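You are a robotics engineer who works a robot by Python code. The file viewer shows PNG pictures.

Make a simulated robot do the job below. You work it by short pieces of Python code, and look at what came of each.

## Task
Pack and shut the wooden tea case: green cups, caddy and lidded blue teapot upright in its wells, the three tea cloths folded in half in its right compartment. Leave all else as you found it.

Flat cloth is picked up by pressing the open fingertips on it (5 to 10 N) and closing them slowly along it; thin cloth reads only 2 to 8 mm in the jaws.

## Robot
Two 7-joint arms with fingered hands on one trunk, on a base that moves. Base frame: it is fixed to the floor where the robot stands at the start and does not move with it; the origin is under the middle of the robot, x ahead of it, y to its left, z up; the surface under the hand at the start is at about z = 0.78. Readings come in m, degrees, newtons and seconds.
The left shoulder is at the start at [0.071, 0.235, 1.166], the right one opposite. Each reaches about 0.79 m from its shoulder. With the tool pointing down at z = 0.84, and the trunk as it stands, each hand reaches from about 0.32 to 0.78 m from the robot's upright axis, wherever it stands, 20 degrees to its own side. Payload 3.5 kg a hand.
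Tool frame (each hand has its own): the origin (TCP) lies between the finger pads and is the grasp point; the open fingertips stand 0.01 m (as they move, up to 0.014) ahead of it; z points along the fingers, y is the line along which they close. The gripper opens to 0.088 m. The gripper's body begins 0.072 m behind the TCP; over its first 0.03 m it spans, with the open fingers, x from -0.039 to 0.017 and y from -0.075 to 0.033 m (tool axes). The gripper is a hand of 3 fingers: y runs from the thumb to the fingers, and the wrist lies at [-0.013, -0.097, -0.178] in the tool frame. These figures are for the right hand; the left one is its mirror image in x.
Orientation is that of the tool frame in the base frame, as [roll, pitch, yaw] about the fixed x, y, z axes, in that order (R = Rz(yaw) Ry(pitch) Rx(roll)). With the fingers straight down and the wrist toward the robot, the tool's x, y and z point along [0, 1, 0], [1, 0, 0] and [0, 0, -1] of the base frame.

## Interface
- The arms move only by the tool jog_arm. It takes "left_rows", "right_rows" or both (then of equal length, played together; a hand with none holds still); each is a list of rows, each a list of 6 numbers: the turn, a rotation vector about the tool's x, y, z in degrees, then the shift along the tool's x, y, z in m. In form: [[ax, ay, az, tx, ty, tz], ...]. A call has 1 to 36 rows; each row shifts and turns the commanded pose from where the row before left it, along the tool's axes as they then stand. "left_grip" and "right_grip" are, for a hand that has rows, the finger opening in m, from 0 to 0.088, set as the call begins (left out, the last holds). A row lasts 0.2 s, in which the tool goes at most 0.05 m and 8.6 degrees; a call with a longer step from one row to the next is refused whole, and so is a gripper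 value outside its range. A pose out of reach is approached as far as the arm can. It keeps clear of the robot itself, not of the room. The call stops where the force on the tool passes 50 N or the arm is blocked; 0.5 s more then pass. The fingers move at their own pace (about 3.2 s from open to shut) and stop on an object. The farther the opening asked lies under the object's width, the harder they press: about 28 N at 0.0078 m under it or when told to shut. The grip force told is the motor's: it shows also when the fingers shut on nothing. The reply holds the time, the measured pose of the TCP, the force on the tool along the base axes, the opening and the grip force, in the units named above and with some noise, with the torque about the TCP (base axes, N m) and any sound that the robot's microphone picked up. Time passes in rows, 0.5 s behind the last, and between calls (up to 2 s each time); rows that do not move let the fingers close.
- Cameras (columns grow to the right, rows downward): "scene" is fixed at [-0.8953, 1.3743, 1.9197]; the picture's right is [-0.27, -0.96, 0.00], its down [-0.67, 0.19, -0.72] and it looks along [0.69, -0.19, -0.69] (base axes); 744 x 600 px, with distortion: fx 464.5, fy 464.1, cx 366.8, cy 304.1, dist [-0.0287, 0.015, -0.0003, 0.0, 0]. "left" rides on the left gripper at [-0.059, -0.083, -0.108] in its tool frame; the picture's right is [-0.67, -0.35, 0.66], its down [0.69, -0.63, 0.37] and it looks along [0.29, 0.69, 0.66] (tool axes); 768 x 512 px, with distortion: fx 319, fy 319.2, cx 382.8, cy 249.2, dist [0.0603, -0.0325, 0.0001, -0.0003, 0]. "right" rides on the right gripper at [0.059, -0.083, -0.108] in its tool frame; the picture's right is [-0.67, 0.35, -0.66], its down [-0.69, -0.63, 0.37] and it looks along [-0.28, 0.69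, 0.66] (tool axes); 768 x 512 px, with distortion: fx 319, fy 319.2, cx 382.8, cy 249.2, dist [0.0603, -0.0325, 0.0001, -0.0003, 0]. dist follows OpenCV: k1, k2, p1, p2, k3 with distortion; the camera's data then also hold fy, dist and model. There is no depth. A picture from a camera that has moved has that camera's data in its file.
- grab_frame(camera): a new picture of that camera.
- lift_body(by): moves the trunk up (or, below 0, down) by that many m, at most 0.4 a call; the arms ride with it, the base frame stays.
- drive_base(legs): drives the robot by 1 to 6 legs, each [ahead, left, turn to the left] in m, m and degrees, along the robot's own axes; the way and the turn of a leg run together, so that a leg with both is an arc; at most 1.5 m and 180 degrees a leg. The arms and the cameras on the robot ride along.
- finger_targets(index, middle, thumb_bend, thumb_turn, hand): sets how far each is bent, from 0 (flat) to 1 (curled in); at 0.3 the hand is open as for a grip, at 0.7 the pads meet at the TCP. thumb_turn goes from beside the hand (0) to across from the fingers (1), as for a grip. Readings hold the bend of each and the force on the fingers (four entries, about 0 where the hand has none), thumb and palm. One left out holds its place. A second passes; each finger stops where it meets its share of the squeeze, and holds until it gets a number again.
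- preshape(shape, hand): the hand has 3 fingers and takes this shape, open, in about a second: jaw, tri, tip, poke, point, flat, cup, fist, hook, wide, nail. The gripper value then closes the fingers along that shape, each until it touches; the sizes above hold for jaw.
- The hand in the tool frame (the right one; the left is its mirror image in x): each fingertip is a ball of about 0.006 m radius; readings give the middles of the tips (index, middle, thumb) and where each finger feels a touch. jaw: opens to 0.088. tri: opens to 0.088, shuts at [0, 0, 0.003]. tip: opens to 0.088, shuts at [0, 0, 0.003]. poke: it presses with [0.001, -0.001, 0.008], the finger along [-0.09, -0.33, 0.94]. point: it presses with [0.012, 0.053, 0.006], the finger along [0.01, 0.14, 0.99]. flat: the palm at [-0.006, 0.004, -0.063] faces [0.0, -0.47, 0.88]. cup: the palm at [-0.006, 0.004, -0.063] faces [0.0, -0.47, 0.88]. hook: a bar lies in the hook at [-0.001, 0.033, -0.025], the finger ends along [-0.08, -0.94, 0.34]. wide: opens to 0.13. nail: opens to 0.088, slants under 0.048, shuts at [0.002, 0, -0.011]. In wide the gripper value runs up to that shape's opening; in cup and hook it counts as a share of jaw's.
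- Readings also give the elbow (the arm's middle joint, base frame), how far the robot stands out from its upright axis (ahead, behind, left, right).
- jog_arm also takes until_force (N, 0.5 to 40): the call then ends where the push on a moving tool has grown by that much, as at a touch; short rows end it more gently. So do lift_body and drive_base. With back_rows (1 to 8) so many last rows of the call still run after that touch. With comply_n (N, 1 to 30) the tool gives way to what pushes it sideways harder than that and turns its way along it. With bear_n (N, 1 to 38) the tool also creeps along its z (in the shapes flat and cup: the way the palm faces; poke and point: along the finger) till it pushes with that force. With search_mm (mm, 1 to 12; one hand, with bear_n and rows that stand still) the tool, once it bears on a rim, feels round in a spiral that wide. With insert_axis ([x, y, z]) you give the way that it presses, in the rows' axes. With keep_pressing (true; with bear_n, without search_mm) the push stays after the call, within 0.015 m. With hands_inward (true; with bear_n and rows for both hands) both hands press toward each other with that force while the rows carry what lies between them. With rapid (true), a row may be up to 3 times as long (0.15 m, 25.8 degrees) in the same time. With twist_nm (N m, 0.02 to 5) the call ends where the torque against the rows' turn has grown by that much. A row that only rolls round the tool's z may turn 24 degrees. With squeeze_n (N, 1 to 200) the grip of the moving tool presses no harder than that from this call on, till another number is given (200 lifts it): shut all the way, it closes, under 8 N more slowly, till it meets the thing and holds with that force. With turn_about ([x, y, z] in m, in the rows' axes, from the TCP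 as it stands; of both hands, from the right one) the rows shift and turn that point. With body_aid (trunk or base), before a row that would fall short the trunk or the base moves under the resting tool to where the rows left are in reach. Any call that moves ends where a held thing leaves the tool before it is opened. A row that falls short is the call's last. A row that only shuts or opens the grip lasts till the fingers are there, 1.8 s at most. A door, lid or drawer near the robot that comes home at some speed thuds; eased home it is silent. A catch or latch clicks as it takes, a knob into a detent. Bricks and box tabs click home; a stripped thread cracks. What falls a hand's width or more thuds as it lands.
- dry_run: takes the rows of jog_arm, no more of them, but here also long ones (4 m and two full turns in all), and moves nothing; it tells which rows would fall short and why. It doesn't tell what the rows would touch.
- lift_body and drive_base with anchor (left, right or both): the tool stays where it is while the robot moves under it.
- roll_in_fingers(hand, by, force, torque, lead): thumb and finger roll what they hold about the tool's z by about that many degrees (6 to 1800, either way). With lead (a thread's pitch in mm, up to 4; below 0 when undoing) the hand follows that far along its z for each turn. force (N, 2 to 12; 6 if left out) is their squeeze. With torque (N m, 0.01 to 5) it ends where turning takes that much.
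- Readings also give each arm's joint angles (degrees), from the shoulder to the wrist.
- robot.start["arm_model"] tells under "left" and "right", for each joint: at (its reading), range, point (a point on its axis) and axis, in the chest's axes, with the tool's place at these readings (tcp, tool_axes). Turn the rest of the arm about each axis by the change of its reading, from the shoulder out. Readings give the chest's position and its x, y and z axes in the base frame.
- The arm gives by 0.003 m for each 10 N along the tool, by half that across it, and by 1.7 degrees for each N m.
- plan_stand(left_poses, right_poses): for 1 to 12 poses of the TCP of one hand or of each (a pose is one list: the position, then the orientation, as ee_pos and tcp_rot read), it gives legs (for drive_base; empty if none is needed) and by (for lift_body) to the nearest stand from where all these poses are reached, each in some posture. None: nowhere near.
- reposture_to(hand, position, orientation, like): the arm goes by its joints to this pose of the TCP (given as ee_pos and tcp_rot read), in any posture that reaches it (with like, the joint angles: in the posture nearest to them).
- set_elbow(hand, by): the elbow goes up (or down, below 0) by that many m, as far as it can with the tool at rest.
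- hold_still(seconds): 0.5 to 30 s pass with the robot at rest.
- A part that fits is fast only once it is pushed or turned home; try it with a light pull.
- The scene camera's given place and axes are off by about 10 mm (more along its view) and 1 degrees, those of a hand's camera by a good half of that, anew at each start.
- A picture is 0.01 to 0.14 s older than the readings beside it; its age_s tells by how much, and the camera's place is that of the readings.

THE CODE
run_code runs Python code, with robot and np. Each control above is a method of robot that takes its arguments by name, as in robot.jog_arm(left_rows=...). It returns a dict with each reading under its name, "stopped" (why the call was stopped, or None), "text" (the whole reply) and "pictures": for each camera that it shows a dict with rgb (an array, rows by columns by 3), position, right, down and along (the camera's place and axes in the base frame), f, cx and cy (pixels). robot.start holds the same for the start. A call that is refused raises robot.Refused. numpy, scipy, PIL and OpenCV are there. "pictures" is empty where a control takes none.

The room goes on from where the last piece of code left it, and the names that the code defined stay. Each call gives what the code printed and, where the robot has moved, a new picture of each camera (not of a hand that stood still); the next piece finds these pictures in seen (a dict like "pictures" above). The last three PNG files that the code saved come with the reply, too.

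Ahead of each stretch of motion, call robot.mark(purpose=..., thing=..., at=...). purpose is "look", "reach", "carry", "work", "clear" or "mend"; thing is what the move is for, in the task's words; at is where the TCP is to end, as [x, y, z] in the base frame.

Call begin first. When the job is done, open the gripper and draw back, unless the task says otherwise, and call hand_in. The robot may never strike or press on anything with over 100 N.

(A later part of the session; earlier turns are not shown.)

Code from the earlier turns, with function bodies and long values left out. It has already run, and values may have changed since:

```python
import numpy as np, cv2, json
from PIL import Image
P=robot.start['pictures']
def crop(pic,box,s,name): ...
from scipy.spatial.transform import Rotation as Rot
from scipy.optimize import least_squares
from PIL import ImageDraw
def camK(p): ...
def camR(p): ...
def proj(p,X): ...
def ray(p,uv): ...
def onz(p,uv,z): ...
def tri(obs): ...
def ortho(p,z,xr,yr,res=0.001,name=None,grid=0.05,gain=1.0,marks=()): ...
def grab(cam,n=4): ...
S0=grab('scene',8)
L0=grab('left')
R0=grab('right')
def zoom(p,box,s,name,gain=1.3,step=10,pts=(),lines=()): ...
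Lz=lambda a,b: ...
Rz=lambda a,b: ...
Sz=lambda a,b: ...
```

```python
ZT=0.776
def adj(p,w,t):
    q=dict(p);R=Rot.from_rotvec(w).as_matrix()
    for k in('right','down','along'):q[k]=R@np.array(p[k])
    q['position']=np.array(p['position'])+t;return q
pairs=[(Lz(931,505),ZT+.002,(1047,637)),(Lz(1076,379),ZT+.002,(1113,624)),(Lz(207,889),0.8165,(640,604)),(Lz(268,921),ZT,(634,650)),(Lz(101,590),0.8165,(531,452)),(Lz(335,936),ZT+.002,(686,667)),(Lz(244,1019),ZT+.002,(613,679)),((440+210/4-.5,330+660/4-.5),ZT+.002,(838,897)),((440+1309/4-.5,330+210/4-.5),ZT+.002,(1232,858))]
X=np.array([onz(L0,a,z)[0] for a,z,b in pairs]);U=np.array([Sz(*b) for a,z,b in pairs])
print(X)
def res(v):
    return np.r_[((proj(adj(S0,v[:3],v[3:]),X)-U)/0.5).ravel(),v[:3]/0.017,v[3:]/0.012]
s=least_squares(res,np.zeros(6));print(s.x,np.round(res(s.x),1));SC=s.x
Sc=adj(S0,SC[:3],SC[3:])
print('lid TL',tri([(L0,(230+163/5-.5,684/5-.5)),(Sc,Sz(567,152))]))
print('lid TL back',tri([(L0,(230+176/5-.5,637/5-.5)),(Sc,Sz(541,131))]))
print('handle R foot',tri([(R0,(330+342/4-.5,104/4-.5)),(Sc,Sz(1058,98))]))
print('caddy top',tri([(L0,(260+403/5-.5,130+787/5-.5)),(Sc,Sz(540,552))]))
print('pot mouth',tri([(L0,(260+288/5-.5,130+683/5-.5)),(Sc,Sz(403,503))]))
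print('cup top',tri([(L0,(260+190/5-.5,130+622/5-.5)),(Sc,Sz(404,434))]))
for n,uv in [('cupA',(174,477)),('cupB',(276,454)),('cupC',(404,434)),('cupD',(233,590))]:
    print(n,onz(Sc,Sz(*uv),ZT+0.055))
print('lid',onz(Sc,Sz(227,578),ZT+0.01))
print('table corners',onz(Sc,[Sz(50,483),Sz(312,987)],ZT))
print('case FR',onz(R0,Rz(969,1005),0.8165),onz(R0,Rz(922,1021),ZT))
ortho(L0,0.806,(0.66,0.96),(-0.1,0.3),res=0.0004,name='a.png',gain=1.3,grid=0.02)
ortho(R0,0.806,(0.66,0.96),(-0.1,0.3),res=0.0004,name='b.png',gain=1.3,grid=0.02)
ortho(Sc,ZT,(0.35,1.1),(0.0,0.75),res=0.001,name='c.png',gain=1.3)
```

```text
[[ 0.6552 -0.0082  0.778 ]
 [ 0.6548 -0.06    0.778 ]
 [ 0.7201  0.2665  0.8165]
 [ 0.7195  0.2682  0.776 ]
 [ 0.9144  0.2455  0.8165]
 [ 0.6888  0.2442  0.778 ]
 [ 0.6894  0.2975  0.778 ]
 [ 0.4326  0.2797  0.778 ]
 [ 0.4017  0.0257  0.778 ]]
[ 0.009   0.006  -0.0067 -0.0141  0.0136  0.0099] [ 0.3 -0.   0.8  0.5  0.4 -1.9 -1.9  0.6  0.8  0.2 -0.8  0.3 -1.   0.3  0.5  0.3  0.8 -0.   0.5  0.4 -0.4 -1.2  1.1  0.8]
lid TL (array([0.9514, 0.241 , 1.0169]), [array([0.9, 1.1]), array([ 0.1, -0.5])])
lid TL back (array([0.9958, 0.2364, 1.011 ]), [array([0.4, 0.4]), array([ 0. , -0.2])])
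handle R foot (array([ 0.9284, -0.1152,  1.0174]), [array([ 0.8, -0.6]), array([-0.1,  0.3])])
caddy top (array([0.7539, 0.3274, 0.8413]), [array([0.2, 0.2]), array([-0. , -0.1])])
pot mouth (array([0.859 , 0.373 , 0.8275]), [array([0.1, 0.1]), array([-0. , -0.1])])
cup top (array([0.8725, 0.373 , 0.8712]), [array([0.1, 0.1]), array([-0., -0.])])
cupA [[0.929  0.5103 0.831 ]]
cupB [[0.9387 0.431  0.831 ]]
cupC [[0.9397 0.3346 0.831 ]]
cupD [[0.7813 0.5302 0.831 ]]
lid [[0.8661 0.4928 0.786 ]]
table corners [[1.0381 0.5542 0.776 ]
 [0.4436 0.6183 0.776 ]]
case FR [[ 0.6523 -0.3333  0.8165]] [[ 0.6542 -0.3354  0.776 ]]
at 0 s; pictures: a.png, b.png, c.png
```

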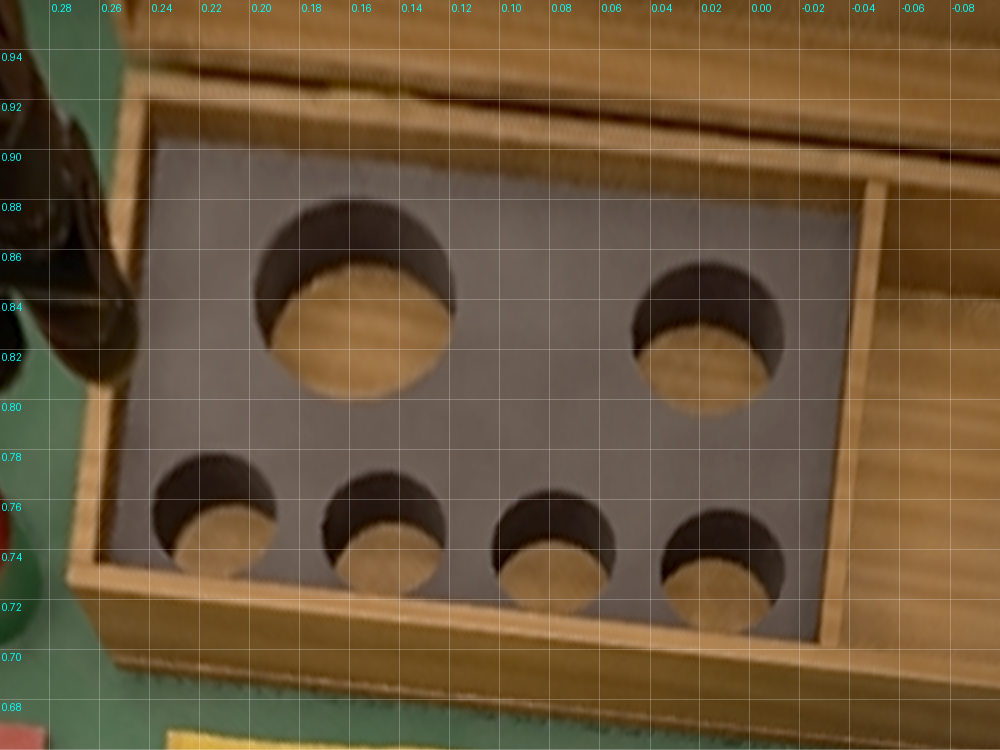

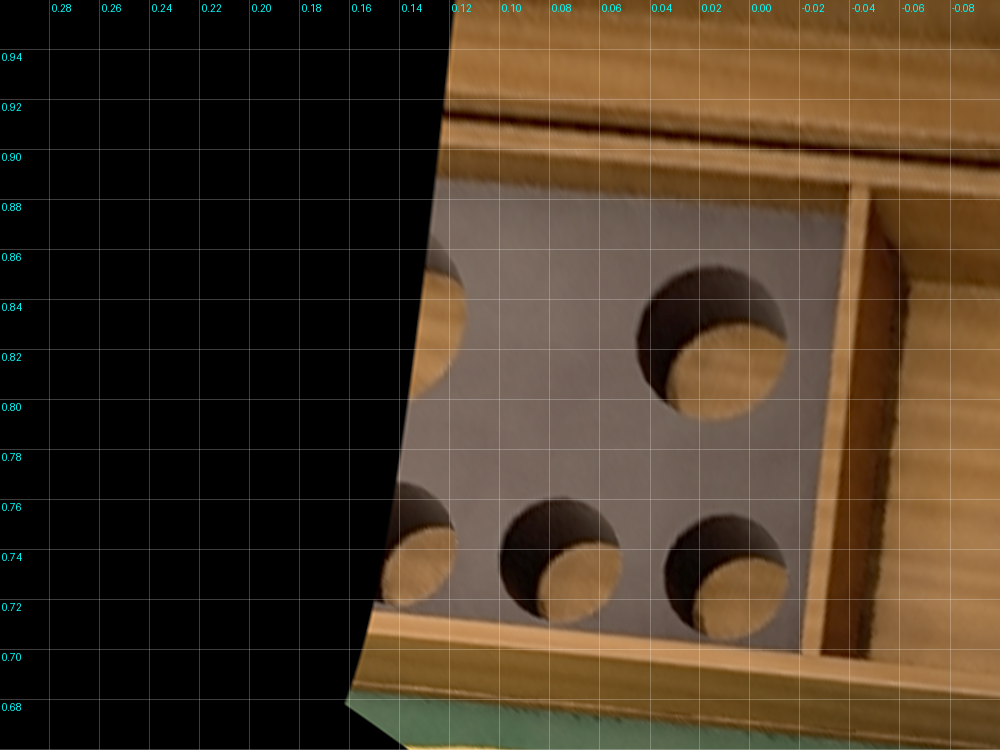

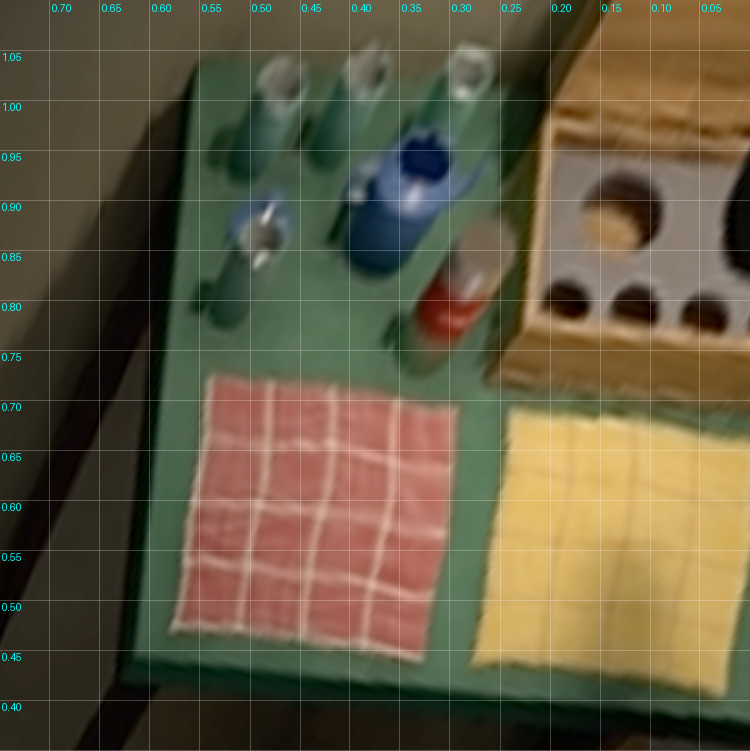

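```python
def rect(x0,x1,y0,y1,z): return [[x0,y0,z],[x1,y0,z],[x1,y1,z],[x0,y1,z],[x0,y0,z]]
lines=[proj(Sc,rect(-.15,.15,-.15,.15,z)) for z in(0.3,0.55,0.776,0.9)]+[proj(Sc,rect(-.23,.23,-.23,.23,z)) for z in(0.0,0.2)]
zoom(S0,(500,140,744,470),3.5,'a.png',gain=2.0,lines=lines)
def pose(x,y,z,psi=0): return [x,y,z,180,0,90+psi]
for nm,ps in [('all',[pose(.929,.51,.815,0),pose(.939,.43,.815,0),pose(.94,.335,.815,-10),pose(.781,.53,.815,0),pose(.731,.01,.825,-35),pose(.7535,.214,.825,-30),pose(.824,.0165,.84,-25),pose(.84,.157,.82,-6),pose(.929,.51,.9,0),pose(.94,.335,.92,-10)]),
  ('all2',[pose(.929,.51,.815,20),pose(.939,.43,.815,10),pose(.94,.335,.815,0),pose(.781,.53,.815,10),pose(.731,.01,.825,-35),pose(.7535,.214,.825,-30),pose(.824,.0165,.84,-25),pose(.84,.157,.82,-6)])]:
    r=robot.plan_stand(left_poses=ps);print(nm,r['text'] if 'text' in r else r)
```

```text
all legs: [[0.3, 0.075, 0.0]]
by: -0.1
all2 legs: [[0.3, 0.075, 0.0]]
by: -0.1
at 0 s; pictures: scene, a.png
```

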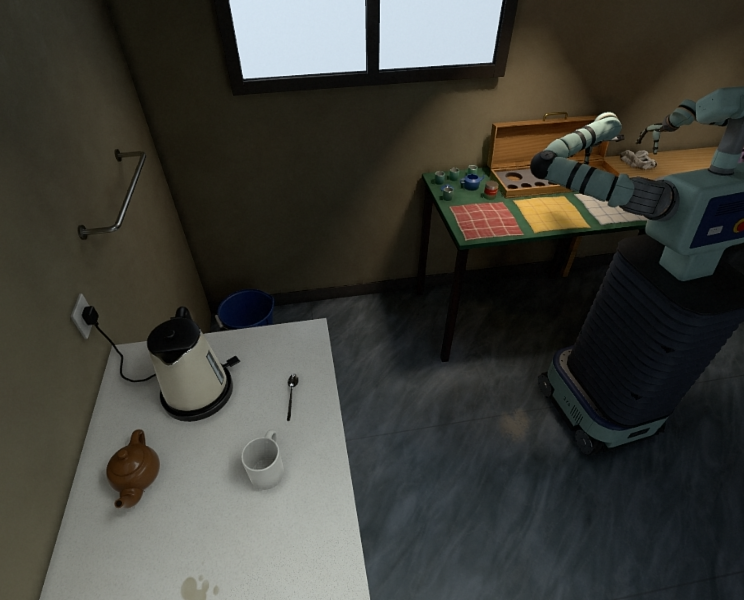

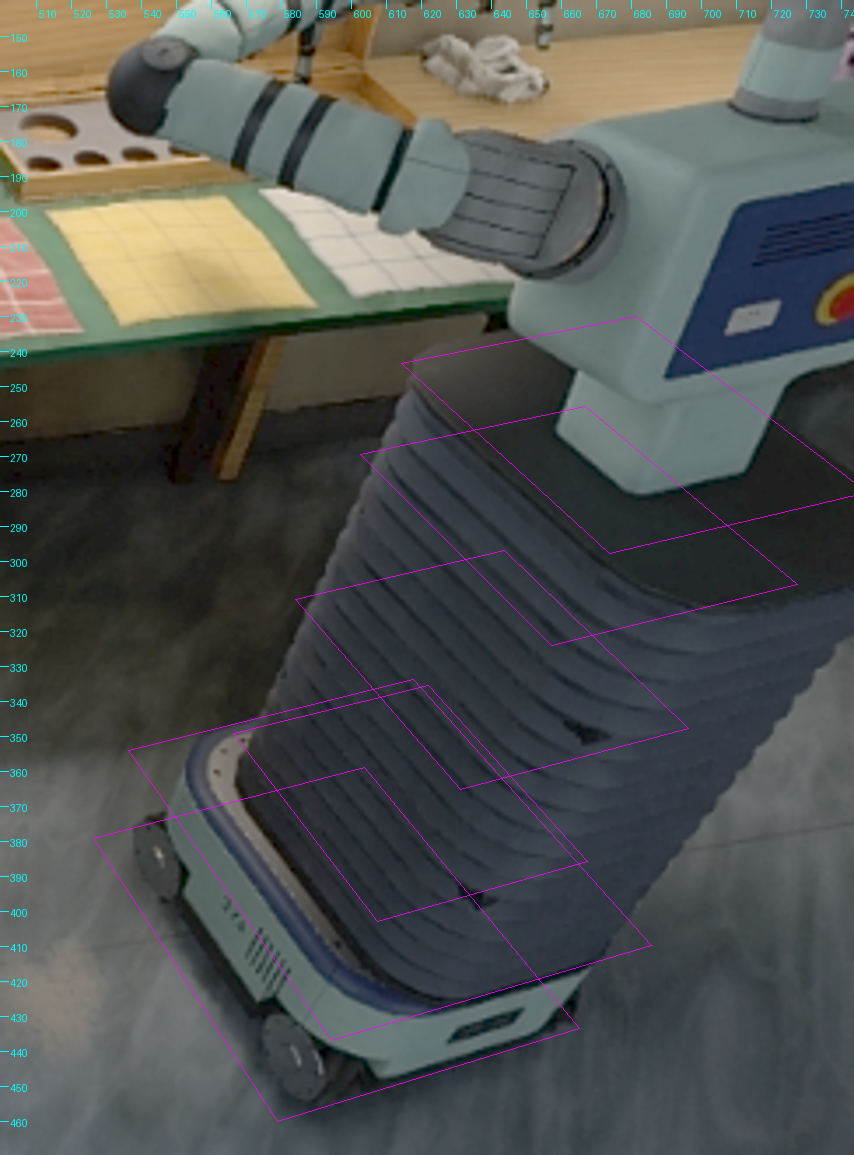

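```python
R_DOWN=np.array([[0,1,0],[1,0,0],[0,0,-1.]])
def Rt(psi=0,tilt=0,roll=0):
    # psi: heading of the hand; tilt>0: fingers lean forward; roll>0: fingers lean to the left
    return Rot.from_euler('z',psi,degrees=True).as_matrix()@Rot.from_euler('y',-tilt,degrees=True).as_matrix()@Rot.from_euler('x',roll,degrees=True).as_matrix()@R_DOWN
def rpy(R): return list(Rot.from_matrix(R).as_euler('xyz',degrees=True))
def pose(x,y,z,psi=0,tilt=0): return [x,y,z]+rpy(Rt(psi,tilt))
print(Rt(0,20)[:,2])
for tilt in(0,15):
  for y in(0.0,0.235,0.35):
    out=[]
    for x in(0.68,0.72,0.76,0.80,0.84,0.88):
        r=robot.plan_stand(left_poses=[pose(x,y,.815,0,tilt)]);out.append((x,r.get('legs'),r.get('by')))
    print(tilt,y,out)
```

```text
[ 0.342   0.     -0.9397]
0 0.0 [(0.68, [[0.075, 0.0, 0.0]], -0.1), (0.72, [[0.075, -0.075, 0.0]], -0.1), (0.76, [[0.15, 0.0, 0.0]], -0.1), (0.8, [[0.15, 0.0, 0.0]], -0.2), (0.84, [[0.225, 0.0, 0.0]], -0.1), (0.88, [[0.3, 0.0, 0.0]], -0.1)]
0 0.235 [(0.68, [], -0.1), (0.72, [], -0.2), (0.76, [[0.075, 0.0, 0.0]], -0.2), (0.8, [[0.075, 0.0, 0.0]], -0.2), (0.84, [[0.15, 0.0, 0.0]], -0.2), (0.88, [[0.15, 0.0, 0.0]], -0.2)]
0 0.35 [(0.68, [], -0.2), (0.72, [[0.075, 0.0, 0.0]], -0.1), (0.76, [[0.075, 0.0, 0.0]], -0.2), (0.8, [[0.15, 0.0, 0.0]], -0.1), (0.84, [[0.15, 0.0, 0.0]], -0.2), (0.88, [[0.225, 0.0, 0.0]], -0.1)]
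15 0.0 [(0.68, [], -0.2), (0.72, [], -0.2), (0.76, [[0.075, -0.075, 0.0]], -0.1), (0.8, [[0.15, 0.0, 0.0]], -0.1), (0.84, [[0.15, 0.0, 0.0]], -0.2), (0.88, [[0.225, 0.0, 0.0]], -0.1)]
15 0.235 [(0.68, [], -0.1), (0.72, [], -0.1), (0.76, [], -0.2), (0.8, [[0.075, 0.0, 0.0]], -0.2), (0.84, [[0.075, 0.0, 0.0]], -0.2), (0.88, [[0.15, 0.0, 0.0]], -0.2)]
15 0.35 [(0.68, [], -0.1), (0.72, [], -0.2), (0.76, [[0.075, 0.0, 0.0]], -0.1), (0.8, [[0.075, 0.0, 0.0]], -0.2), (0.84, [[0.15, 0.0, 0.0]], -0.1), (0.88, [[0.15, 0.0, 0.0]], -0.2)]
at 0 s; pictures: scene
```

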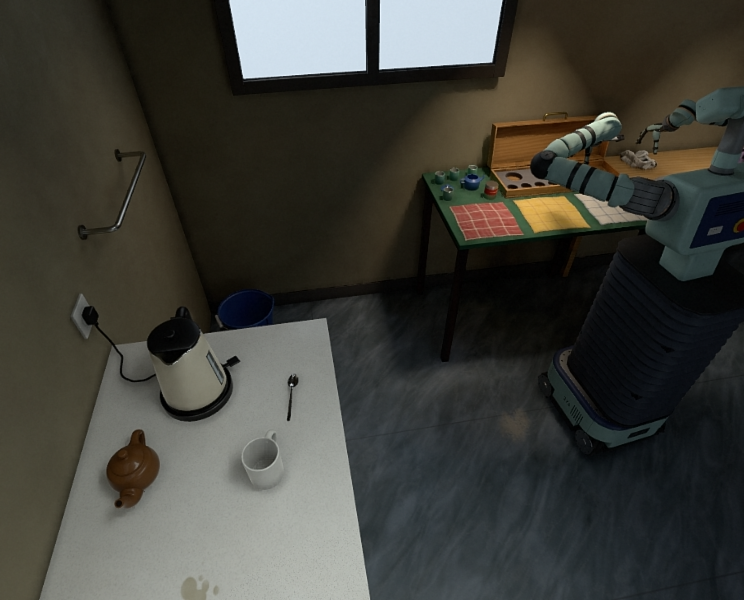

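```python
AM=robot.start['arm_model']
def fk(hand,q,full=False):
    m=AM[hand];R=np.eye(3);t=np.zeros(3);pts=[];axs=[]
    for i in range(7):
        a=np.array(m['axis'][i]);a=a/np.linalg.norm(a);p=np.array(m['point'][i])
        pts.append(R@p+t);axs.append(R@a)
        th=np.radians(q[i]-m['at'][i]);K=np.array([[0,-a[2],a[1]],[a[2],0,-a[0]],[-a[1],a[0],0]])
        Ri=np.eye(3)+np.sin(th)*K+(1-np.cos(th))*K@K
        t=R@(p-Ri@p)+t;R=R@Ri
    P_=R@np.array(m['tcp'])+t;Rr=R@np.array(m['tool_axes']).T
    return (P_,Rr,np.array(pts),np.array(axs)) if full else (P_,Rr)
def chest(r): return np.array(r['chest position']),np.array(r['chest axes']).T
def ik(hand,p,R,ch,q0,it=80,marg=3):
    cp,cR=ch;pc=cR.T@(np.array(p)-cp);Rc=cR.T@R
    rg=np.array(AM[hand]['range']);q=np.array(q0,float)
    for k in range(it):
        P_,Rr,pts,axs=fk(hand,q,True)
        e=np.r_[pc-P_,0.3*Rot.from_matrix(Rc@Rr.T).as_rotvec()]
        if np.linalg.norm(e)<1e-4:break
        J=np.r_[np.cross(axs,P_-pts).T,0.3*axs.T]
        for rep in range(3):
            dq=np.degrees(J.T@np.linalg.solve(J@J.T+2e-4*np.eye(6),e))
            bad=((q>=rg[:,1]-marg)&(dq>0))|((q<=rg[:,0]+marg)&(dq<0))
            if not bad.any():break
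            J[:,bad]=0
        dq*=min(1,10/max(1e-9,np.abs(dq).max()))
        q=np.clip(q+dq,rg[:,0]+marg,rg[:,1]-marg)
    return q,np.linalg.norm(e),cR@pts[3]+cp
r0=robot.start;ch0=chest(r0)
print(ch0[1]@fk('left',r0['left_joint angles'])[0]+ch0[0])
for dz in(0,-.1,-.2):
  for tilt in(0,10,20):
    o=[]
    for x in np.arange(.66,.9,.01):
        q,e,el=ik('left',[x,.235,.82],Rt(0,tilt),(ch0[0]+[0,0,dz],ch0[1]),r0['left_joint angles'])
        if e<1e-3:o=(round(x,2),q.round(),el.round(2))
    print(dz,tilt,o)
```

```text
[0.4768 0.1428 1.0686]
0 0 (np.float64(0.73), array([ 74.,  24., -48.,  22.,  67., -49.,  27.]), array([0.35, 0.27, 1.07]))
0 10 (np.float64(0.75), array([ 71.,  25., -52.,  27.,  58., -37.,  33.]), array([0.35, 0.28, 1.05]))
0 20 (np.float64(0.77), array([ 71.,  24., -59.,  22.,  48., -21.,  39.]), array([0.35, 0.27, 1.05]))
-0.1 0 (np.float64(0.75), array([ 82.,  27., -44.,  24.,  71., -62.,  29.]), array([0.37, 0.27, 1.02]))
-0.1 10 (np.float64(0.78), array([ 83.,  23., -44.,  15.,  66., -45.,  21.]), array([0.37, 0.25, 1.02]))
-0.1 20 (np.float64(0.8), array([ 80.,  25., -49.,  20.,  58., -32.,  26.]), array([0.36, 0.26, 1.  ]))
-0.2 0 (np.float64(0.75), array([ 89.,  31., -42.,  29.,  75., -75.,  34.]), array([0.37, 0.28, 0.96]))
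-0.2 10 (np.float64(0.78), array([ 87.,  31., -42.,  29.,  67., -61.,  31.]), array([0.37, 0.28, 0.95]))
-0.2 20 (np.float64(0.81), array([ 88.,  28., -43.,  22.,  61., -44.,  26.]), array([0.37, 0.27, 0.95]))
at 0 s; pictures: none, as the robot has not moved
```

```python
robot.mark(purpose="reach",thing="green cups",at=[0.781,0.53,0.815])
r=robot.lift_body(by=-0.12)
print(r['text'])
```

```text
time_s: 2.1
left_ee_pos: [0.4782, 0.1425, 0.9477]
left_tcp_rot: [179.9, -0.1, 90.0]
left_wrist_force: [-1.7, 0.9, -0.1]
left_ft_torque: [0.09, -0.25, -0.03]
left_opening: 0.0876
left_grasp_force: 0.1
left_shape: jaw
left_bend: [0.3, 0.3, 0.3, 0.97]
left_finger forces: [0.0, 0.0, 0.0, 0.1, 0.1, 0.0]
left_fingertips: [[-0.0047, 0.0495, 0.002], [0.0089, 0.05, 0.0034], [0.0, -0.0499, 0.0008]]
left_joint angles: [109.5, 74.2, -66.7, 134.5, 107.5, -106.8, 120.5]
left_elbow: [0.33, 0.438, 1.115]
right_ee_pos: [0.5278, -0.2216, 0.9346]
right_tcp_rot: [-180.0, -0.1, 89.9]
right_wrist_force: [1.2, 1.6, -1.6]
right_ft_torque: [0.04, 0.13, -0.19]
right_opening: 0.0876
right_grasp_force: 0.1
right_shape: jaw
right_bend: [0.3, 0.3, 0.3, 0.97]
right_finger forces: [0.1, 0.0, 0.1, 0.0, 0.1, 0.0]
right_fingertips: [[0.0052, 0.049, 0.0026], [-0.0093, 0.0502, 0.0023], [0.0005, -0.0502, 0.0011]]
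right_joint angles: [97.4, 85.3, -61.8, 126.8, -135.9, 93.0, -139.1]
right_elbow: [0.2841, -0.482, 1.093]
trunk travel left (down, up): [-0.113, 0.342]
robot x, y, heading: [0.001, 0.0023, 0.1]
stands out: [0.59, 0.24, 0.5, 0.55]
chest position: [0.0644, -0.0002, 1.0252]
chest axes: [[0.9528, 0.0, -0.3035], [0.0, 1.0, 0.0002], [0.3035, -0.0002, 0.9528]]
at 2 s; pictures: scene, right, left
```

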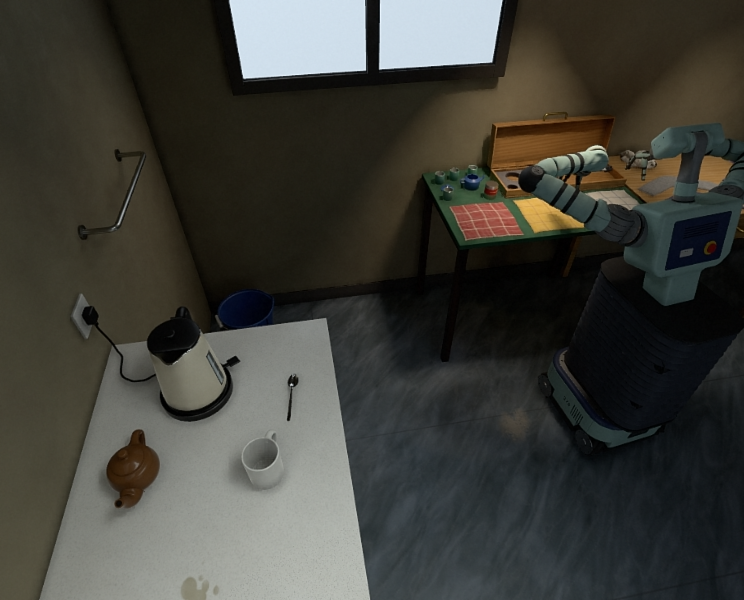

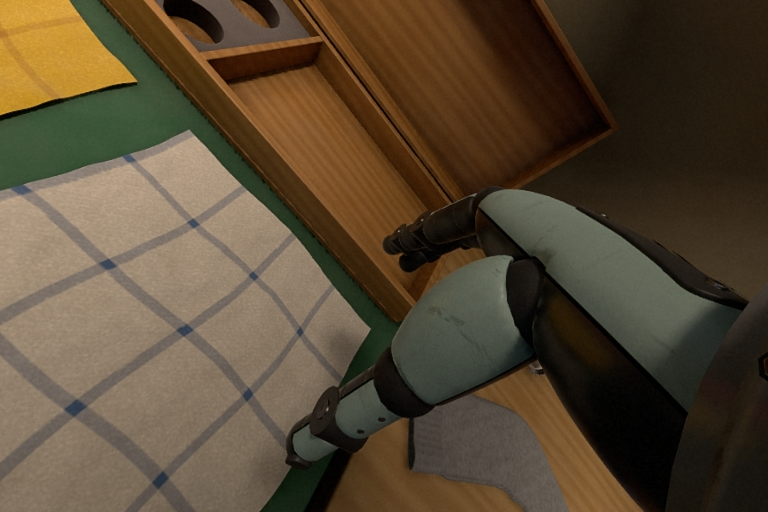

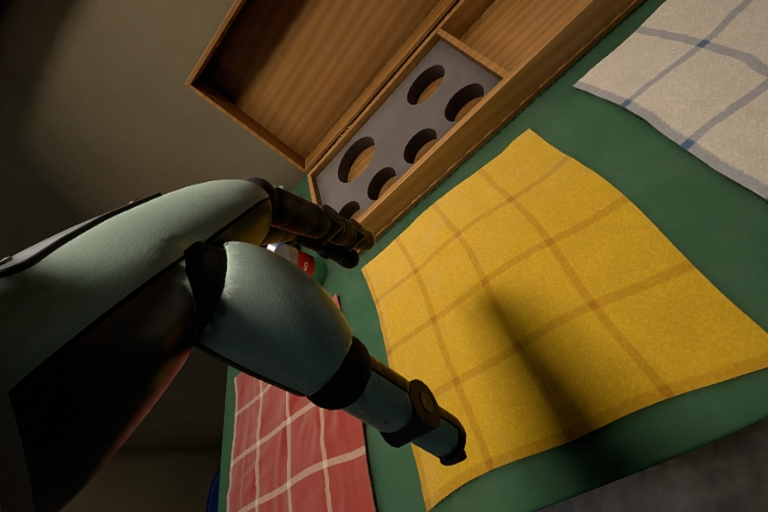

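```python
VIEWS={}
def tcp(r,hand): return np.array(r[hand+'_ee_pos']),Rot.from_euler('xyz',r[hand+'_tcp_rot'],degrees=True).as_matrix()
def keep(name,hand,r,n=3):
    p=grab(hand,n);p['hand']=hand;p['tcp']=tcp(r,hand);VIEWS[name]=p;return p
for nm,p,h in(('L0',L0,'left'),('R0',R0,'right')):
    p['hand']=h;p['tcp']=tcp(robot.start,h);VIEWS[nm]=p
L1=keep('L1','left',r);R1=keep('R1','right',r);S1=grab('scene',6)
ch1=chest(r)
def chest_at(ch,x,y,h):
    Rz_=Rot.from_euler('z',h,degrees=True).as_matrix();return Rz_@ch[0]+[x,y,0],Rz_@ch[1]
c=chest_at(ch1,0.165,0.13,-6)
for nm,p,psi in [('D',(.781,.53,.815),0),('A',(.929,.51,.815),0),('Aup',(.929,.51,.9),0),('B',(.939,.43,.815),0),('C',(.94,.335,.815),-6),('Cup',(.94,.335,.92),-6),('w4',(.731,.01,.825),-40),('w1',(.7535,.214,.825),-40),('cw',(.824,.0165,.84),-30),('pw',(.84,.157,.82),-6)]:
    q,e,el=ik('left',p,Rt(psi),c,r['left_joint angles'],200);print(nm,q.round(),round(e,4),el.round(2))
# arc leg: displacement seen from the start heading
r=robot.drive_base(legs=[[0.157,0.137,-6.1]])
print(r['text'])
```

```text
D [ 72. 100. -69. 100.  89. -46.  49.] 0.0 [0.42 0.63 1.08]
A [ 81.  68. -60.  54.  97. -59.  28.] 0.0 [0.55 0.54 1.01]
Aup [ 89.  71. -58.  54. 101. -72.  31.] 0.0 [0.55 0.54 1.04]
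B [ 84.  63. -61.  59.  88. -63.  43.] 0.0001 [0.56 0.52 1.  ]
C [ 87.  55. -61.  62.  84. -66.  48.] 0.0 [0.58 0.48 1.  ]
Cup [ 97.  57. -58.  60.  93. -80.  49.] 0.0 [0.59 0.47 1.04]
w4 [ 94.  33. -67.  94.  78. -81.  73.] 0.0 [0.61 0.36 0.99]
w1 [ 81.  67. -60. 111.  86. -68.  51.] 0.0 [0.55 0.54 1.  ]
cw [ 98.  28. -65.  71.  79. -78.  64.] 0.0 [0.61 0.33 1.  ]
pw [ 93.  46. -69.  87.  77. -86.  91.] 0.0 [0.6  0.43 1.  ]
time_s: 4.3
left_ee_pos: [0.6558, 0.2182, 0.9461]
left_tcp_rot: [-179.9, -0.1, 83.9]
left_wrist_force: [-0.4, -2.0, 0.2]
left_ft_torque: [0.42, -0.04, 0.08]
left_opening: 0.0876
left_grasp_force: 0.0
left_shape: jaw
left_bend: [0.3, 0.3, 0.3, 0.97]
left_finger forces: [0.0, 0.0, 0.0, 0.0, 0.0, 0.0]
left_fingertips: [[-0.0047, 0.0495, 0.002], [0.0089, 0.05, 0.0034], [0.0, -0.0499, 0.0008]]
left_joint angles: [109.3, 74.1, -66.7, 134.4, 107.4, -106.7, 120.4]
left_elbow: [0.54, 0.528, 1.114]
right_ee_pos: [0.6657, -0.1492, 0.9327]
right_tcp_rot: [-179.9, -0.1, 83.8]
right_wrist_force: [0.7, 1.5, -1.3]
right_ft_torque: [-0.21, 0.16, -0.2]
right_opening: 0.0876
right_grasp_force: 0.2
right_shape: jaw
right_bend: [0.3, 0.3, 0.3, 0.97]
right_finger forces: [0.1, 0.1, 0.1, 0.0, 0.0, 0.0]
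right_fingertips: [[0.0052, 0.049, 0.0026], [-0.0093, 0.0502, 0.0023], [0.0005, -0.0502, 0.0011]]
right_joint angles: [97.2, 85.2, -61.9, 126.8, -136.0, 92.8, -139.1]
right_elbow: [0.395, -0.382, 1.093]
trunk travel left (down, up): [-0.114, 0.341]
robot x, y, heading: [0.1645, 0.1269, -6.3]
stands out: [0.59, 0.24, 0.5, 0.55]
chest position: [0.2285, 0.1209, 1.0251]
chest axes: [[0.9471, -0.1023, -0.3041], [0.1075, 0.9942, 0.0004], [0.3022, -0.0331, 0.9527]]
at 4 s; pictures: scene, right, left
```

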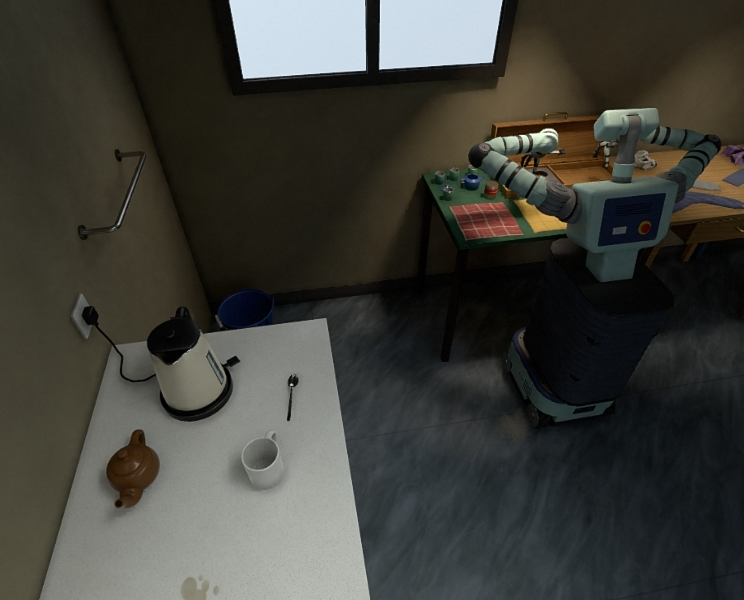

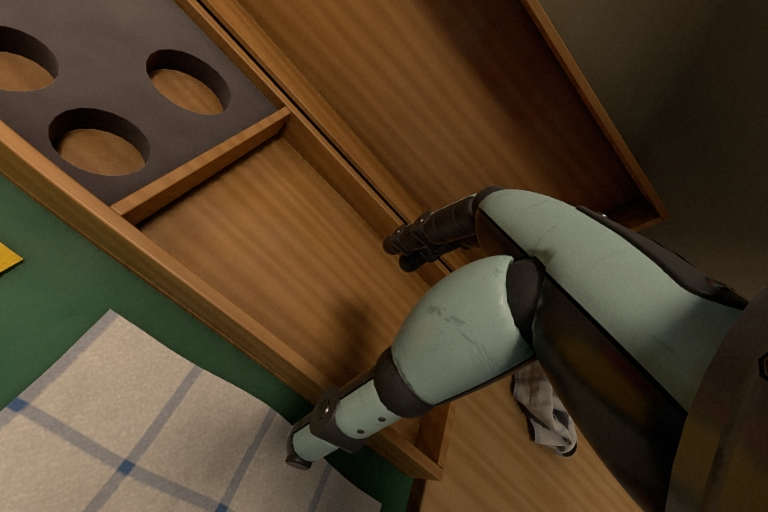

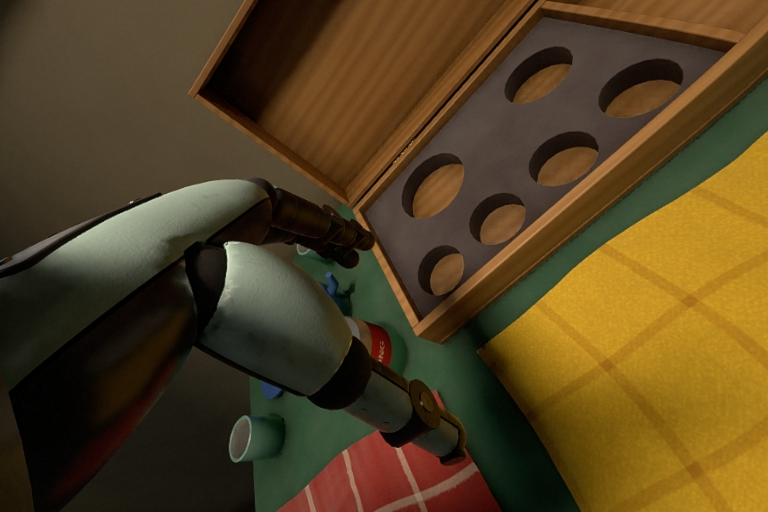

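```python
L2=keep('L2','left',r);R2=keep('R2','right',r)
from scipy.spatial.transform import Slerp
ST={'r':r}
def cur(hand): return tcp(ST['r'],hand)
def dense(p0,R0_,wps,blend=0.03):
    # polyline with rounded corners; returns positions, rotations
    Ps=[np.array(p0,float)]+[np.array(w[0],float) for w in wps]
    Rs=[R0_]
    for w in wps: Rs.append(w[1] if len(w)>1 and w[1] is not None else Rs[-1])
    n=len(Ps);pts=[];ts=[]
    L=[np.linalg.norm(Ps[i+1]-Ps[i]) for i in range(n-1)]
    def at(t):
        i=min(int(t),n-2);return Ps[i]+(Ps[i+1]-Ps[i])*(t-i)
    t0=0
    for i in range(1,n):
        if i<n-1:
            b=wps[i-1][2] if len(wps[i-1])>2 else blend
            fa=min(0.5,b/max(L[i-1],1e-6));fb=min(0.5,b/max(L[i],1e-6))
            for t in np.linspace(t0,i-fa,30,endpoint=False):pts.append(at(t));ts.append(t)
            A,B,C=at(i-fa),Ps[i],at(i+fb)
            for s in np.linspace(0,1,20,endpoint=False):
                pts.append((1-s)**2*A+2*s*(1-s)*B+s*s*C);ts.append((1-s)**2*(i-fa)+2*s*(1-s)*i+s*s*(i+fb))
            t0=i+fb
        else:
            for t in np.linspace(t0,i,30):pts.append(at(t));ts.append(t)
    ts=np.clip(ts,0,n-1)
    return np.array(pts),Slerp(np.arange(n),Rot.from_matrix(Rs))(ts)
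def timed(pts,rots,v=0.035,w=6.5,n=None,ramp=2.0):
    d=np.maximum(np.linalg.norm(np.diff(pts,axis=0),axis=1)/v,np.degrees((rots[:-1].inv()*rots[1:]).magnitude())/w)+1e-9
    s=np.r_[0,np.cumsum(d)]
    if n is None:n=max(2,int(np.ceil(s[-1]+ramp)))
    k=np.arange(n)+0.5;vel=np.minimum(1,np.minimum(k,n-k)/max(ramp,1e-6));c=np.r_[0,np.cumsum(vel)];c=c/c[-1]*s[-1]
    c=np.clip(c,0,s[-1])
    return np.stack([np.interp(c,s,pts[:,j]) for j in range(3)],1),Slerp(s,rots)(c).as_matrix()
def torows(Pn,Rn):
    return [[float(x) for x in np.r_[np.degrees(Rot.from_matrix(Rn[i].T@Rn[i+1]).as_rotvec()),Rn[i].T@(Pn[i+1]-Pn[i])]] for i in range(len(Pn)-1)]
def rows(hand,wps,v=0.035,w=6.5,n=None,blend=0.03,ramp=2.0,start=None):
    p0,R0_=start or cur(hand)
    return torows(*timed(*dense(p0,R0_,wps,blend),v=v,w=w,n=n,ramp=ramp))
def show(r,hands=('left','right')):
    print('t',r['time_s'],'stopped:',r['stopped'])
    for h in hands:
        print(h,'pos',r[h+'_ee_pos'],'rot',r[h+'_tcp_rot'],'F',r[h+'_wrist_force'],'T',r[h+'_ft_torque'],'open',r[h+'_opening'],'gf',r[h+'_grasp_force'],'ff',r[h+'_finger forces'],'q',r[h+'_joint angles'],'el',r[h+'_elbow'])
    known=('time_s','left_','right_','trunk travel','robot x','stands out','chest ')
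    for ln in r['text'].split('\n'):
        if not ln.startswith(known) or 'touch' in ln or 'mean' in ln: print('  >>',ln)
def jog(**k):
    r=robot.jog_arm(**k);ST['r']=r
    show(r,[h for h in('left','right') if h+'_rows' in k]);return r
def go(hand,wps,grip=None,v=0.035,w=6.5,blend=0.03,ramp=2.0,tail=0,**k):
    rw=rows(hand,wps,v=v,w=w,blend=blend,ramp=ramp)+[[0]*6]*tail
    k[hand+'_rows']=rw
    if grip is not None:k[hand+'_grip']=grip
    return jog(**k)
robot.mark(purpose="reach",thing="green cup",at=[0.781,0.53,0.815])
wp=[([0.772,0.532,0.915],Rt(8))]
print(robot.dry_run(left_rows=rows('left',wp))['text'])
r=go('left',wp,grip=0.07)
```

```text
every row is in reach
left fingertips at the last pose, as now bent (base frame): [[0.821, 0.534, 0.915], [0.82, 0.548, 0.914], [0.722, 0.526, 0.915]]
t 7.8 stopped: None
left pos [0.772, 0.5318, 0.9162] rot [179.8, 0.0, 97.8] F [-1.0, 1.0, 1.0] T [0.01, -0.2, -0.08] open 0.0695 gf 0.0 ff [0.0, 0.1, 0.0, 0.0, 0.0, 0.0] q [80.9, 106.8, -62.6, 103.6, 100.2, -65.4, 58.6] el [0.399, 0.626, 1.108]
  >> left joints allow a turn about the tool's z of: [100.0, -80.0]
at 8 s; pictures: scene, left
```

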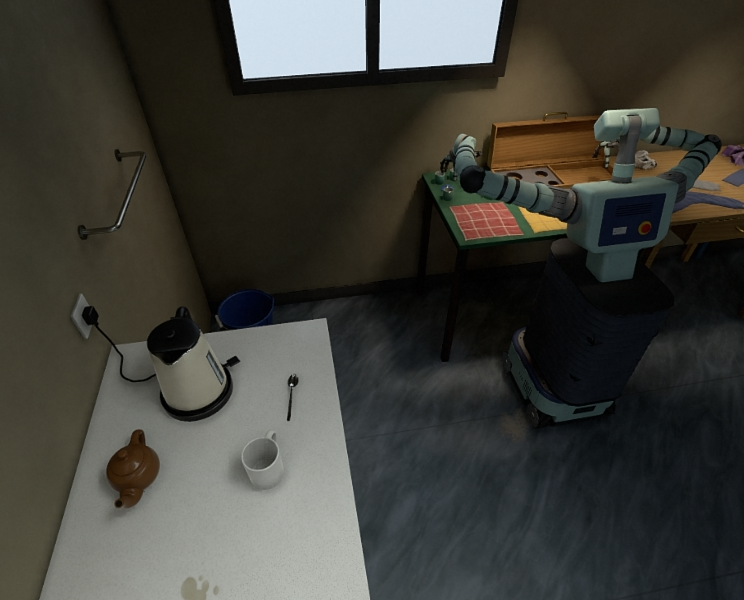

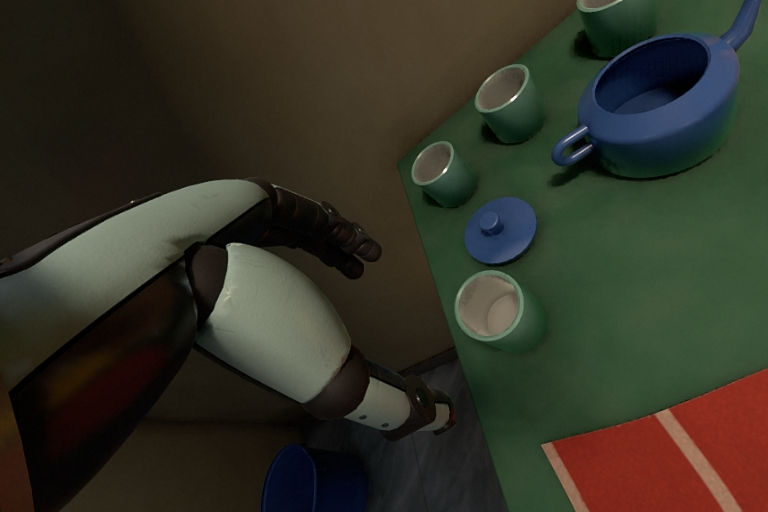

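```python
L3=keep('L3','left',r)
zoom(L3,(400,120,600,370),4.5,'a.png',step=20)
zoom(L3,(460,0,768,190),4.5,'b.png',step=20)
zoom(L2,(215,350,335,480),8,'c.png',step=10,gain=1.6)
```

```text
at 8 s; pictures: a.png, b.png, c.png
```

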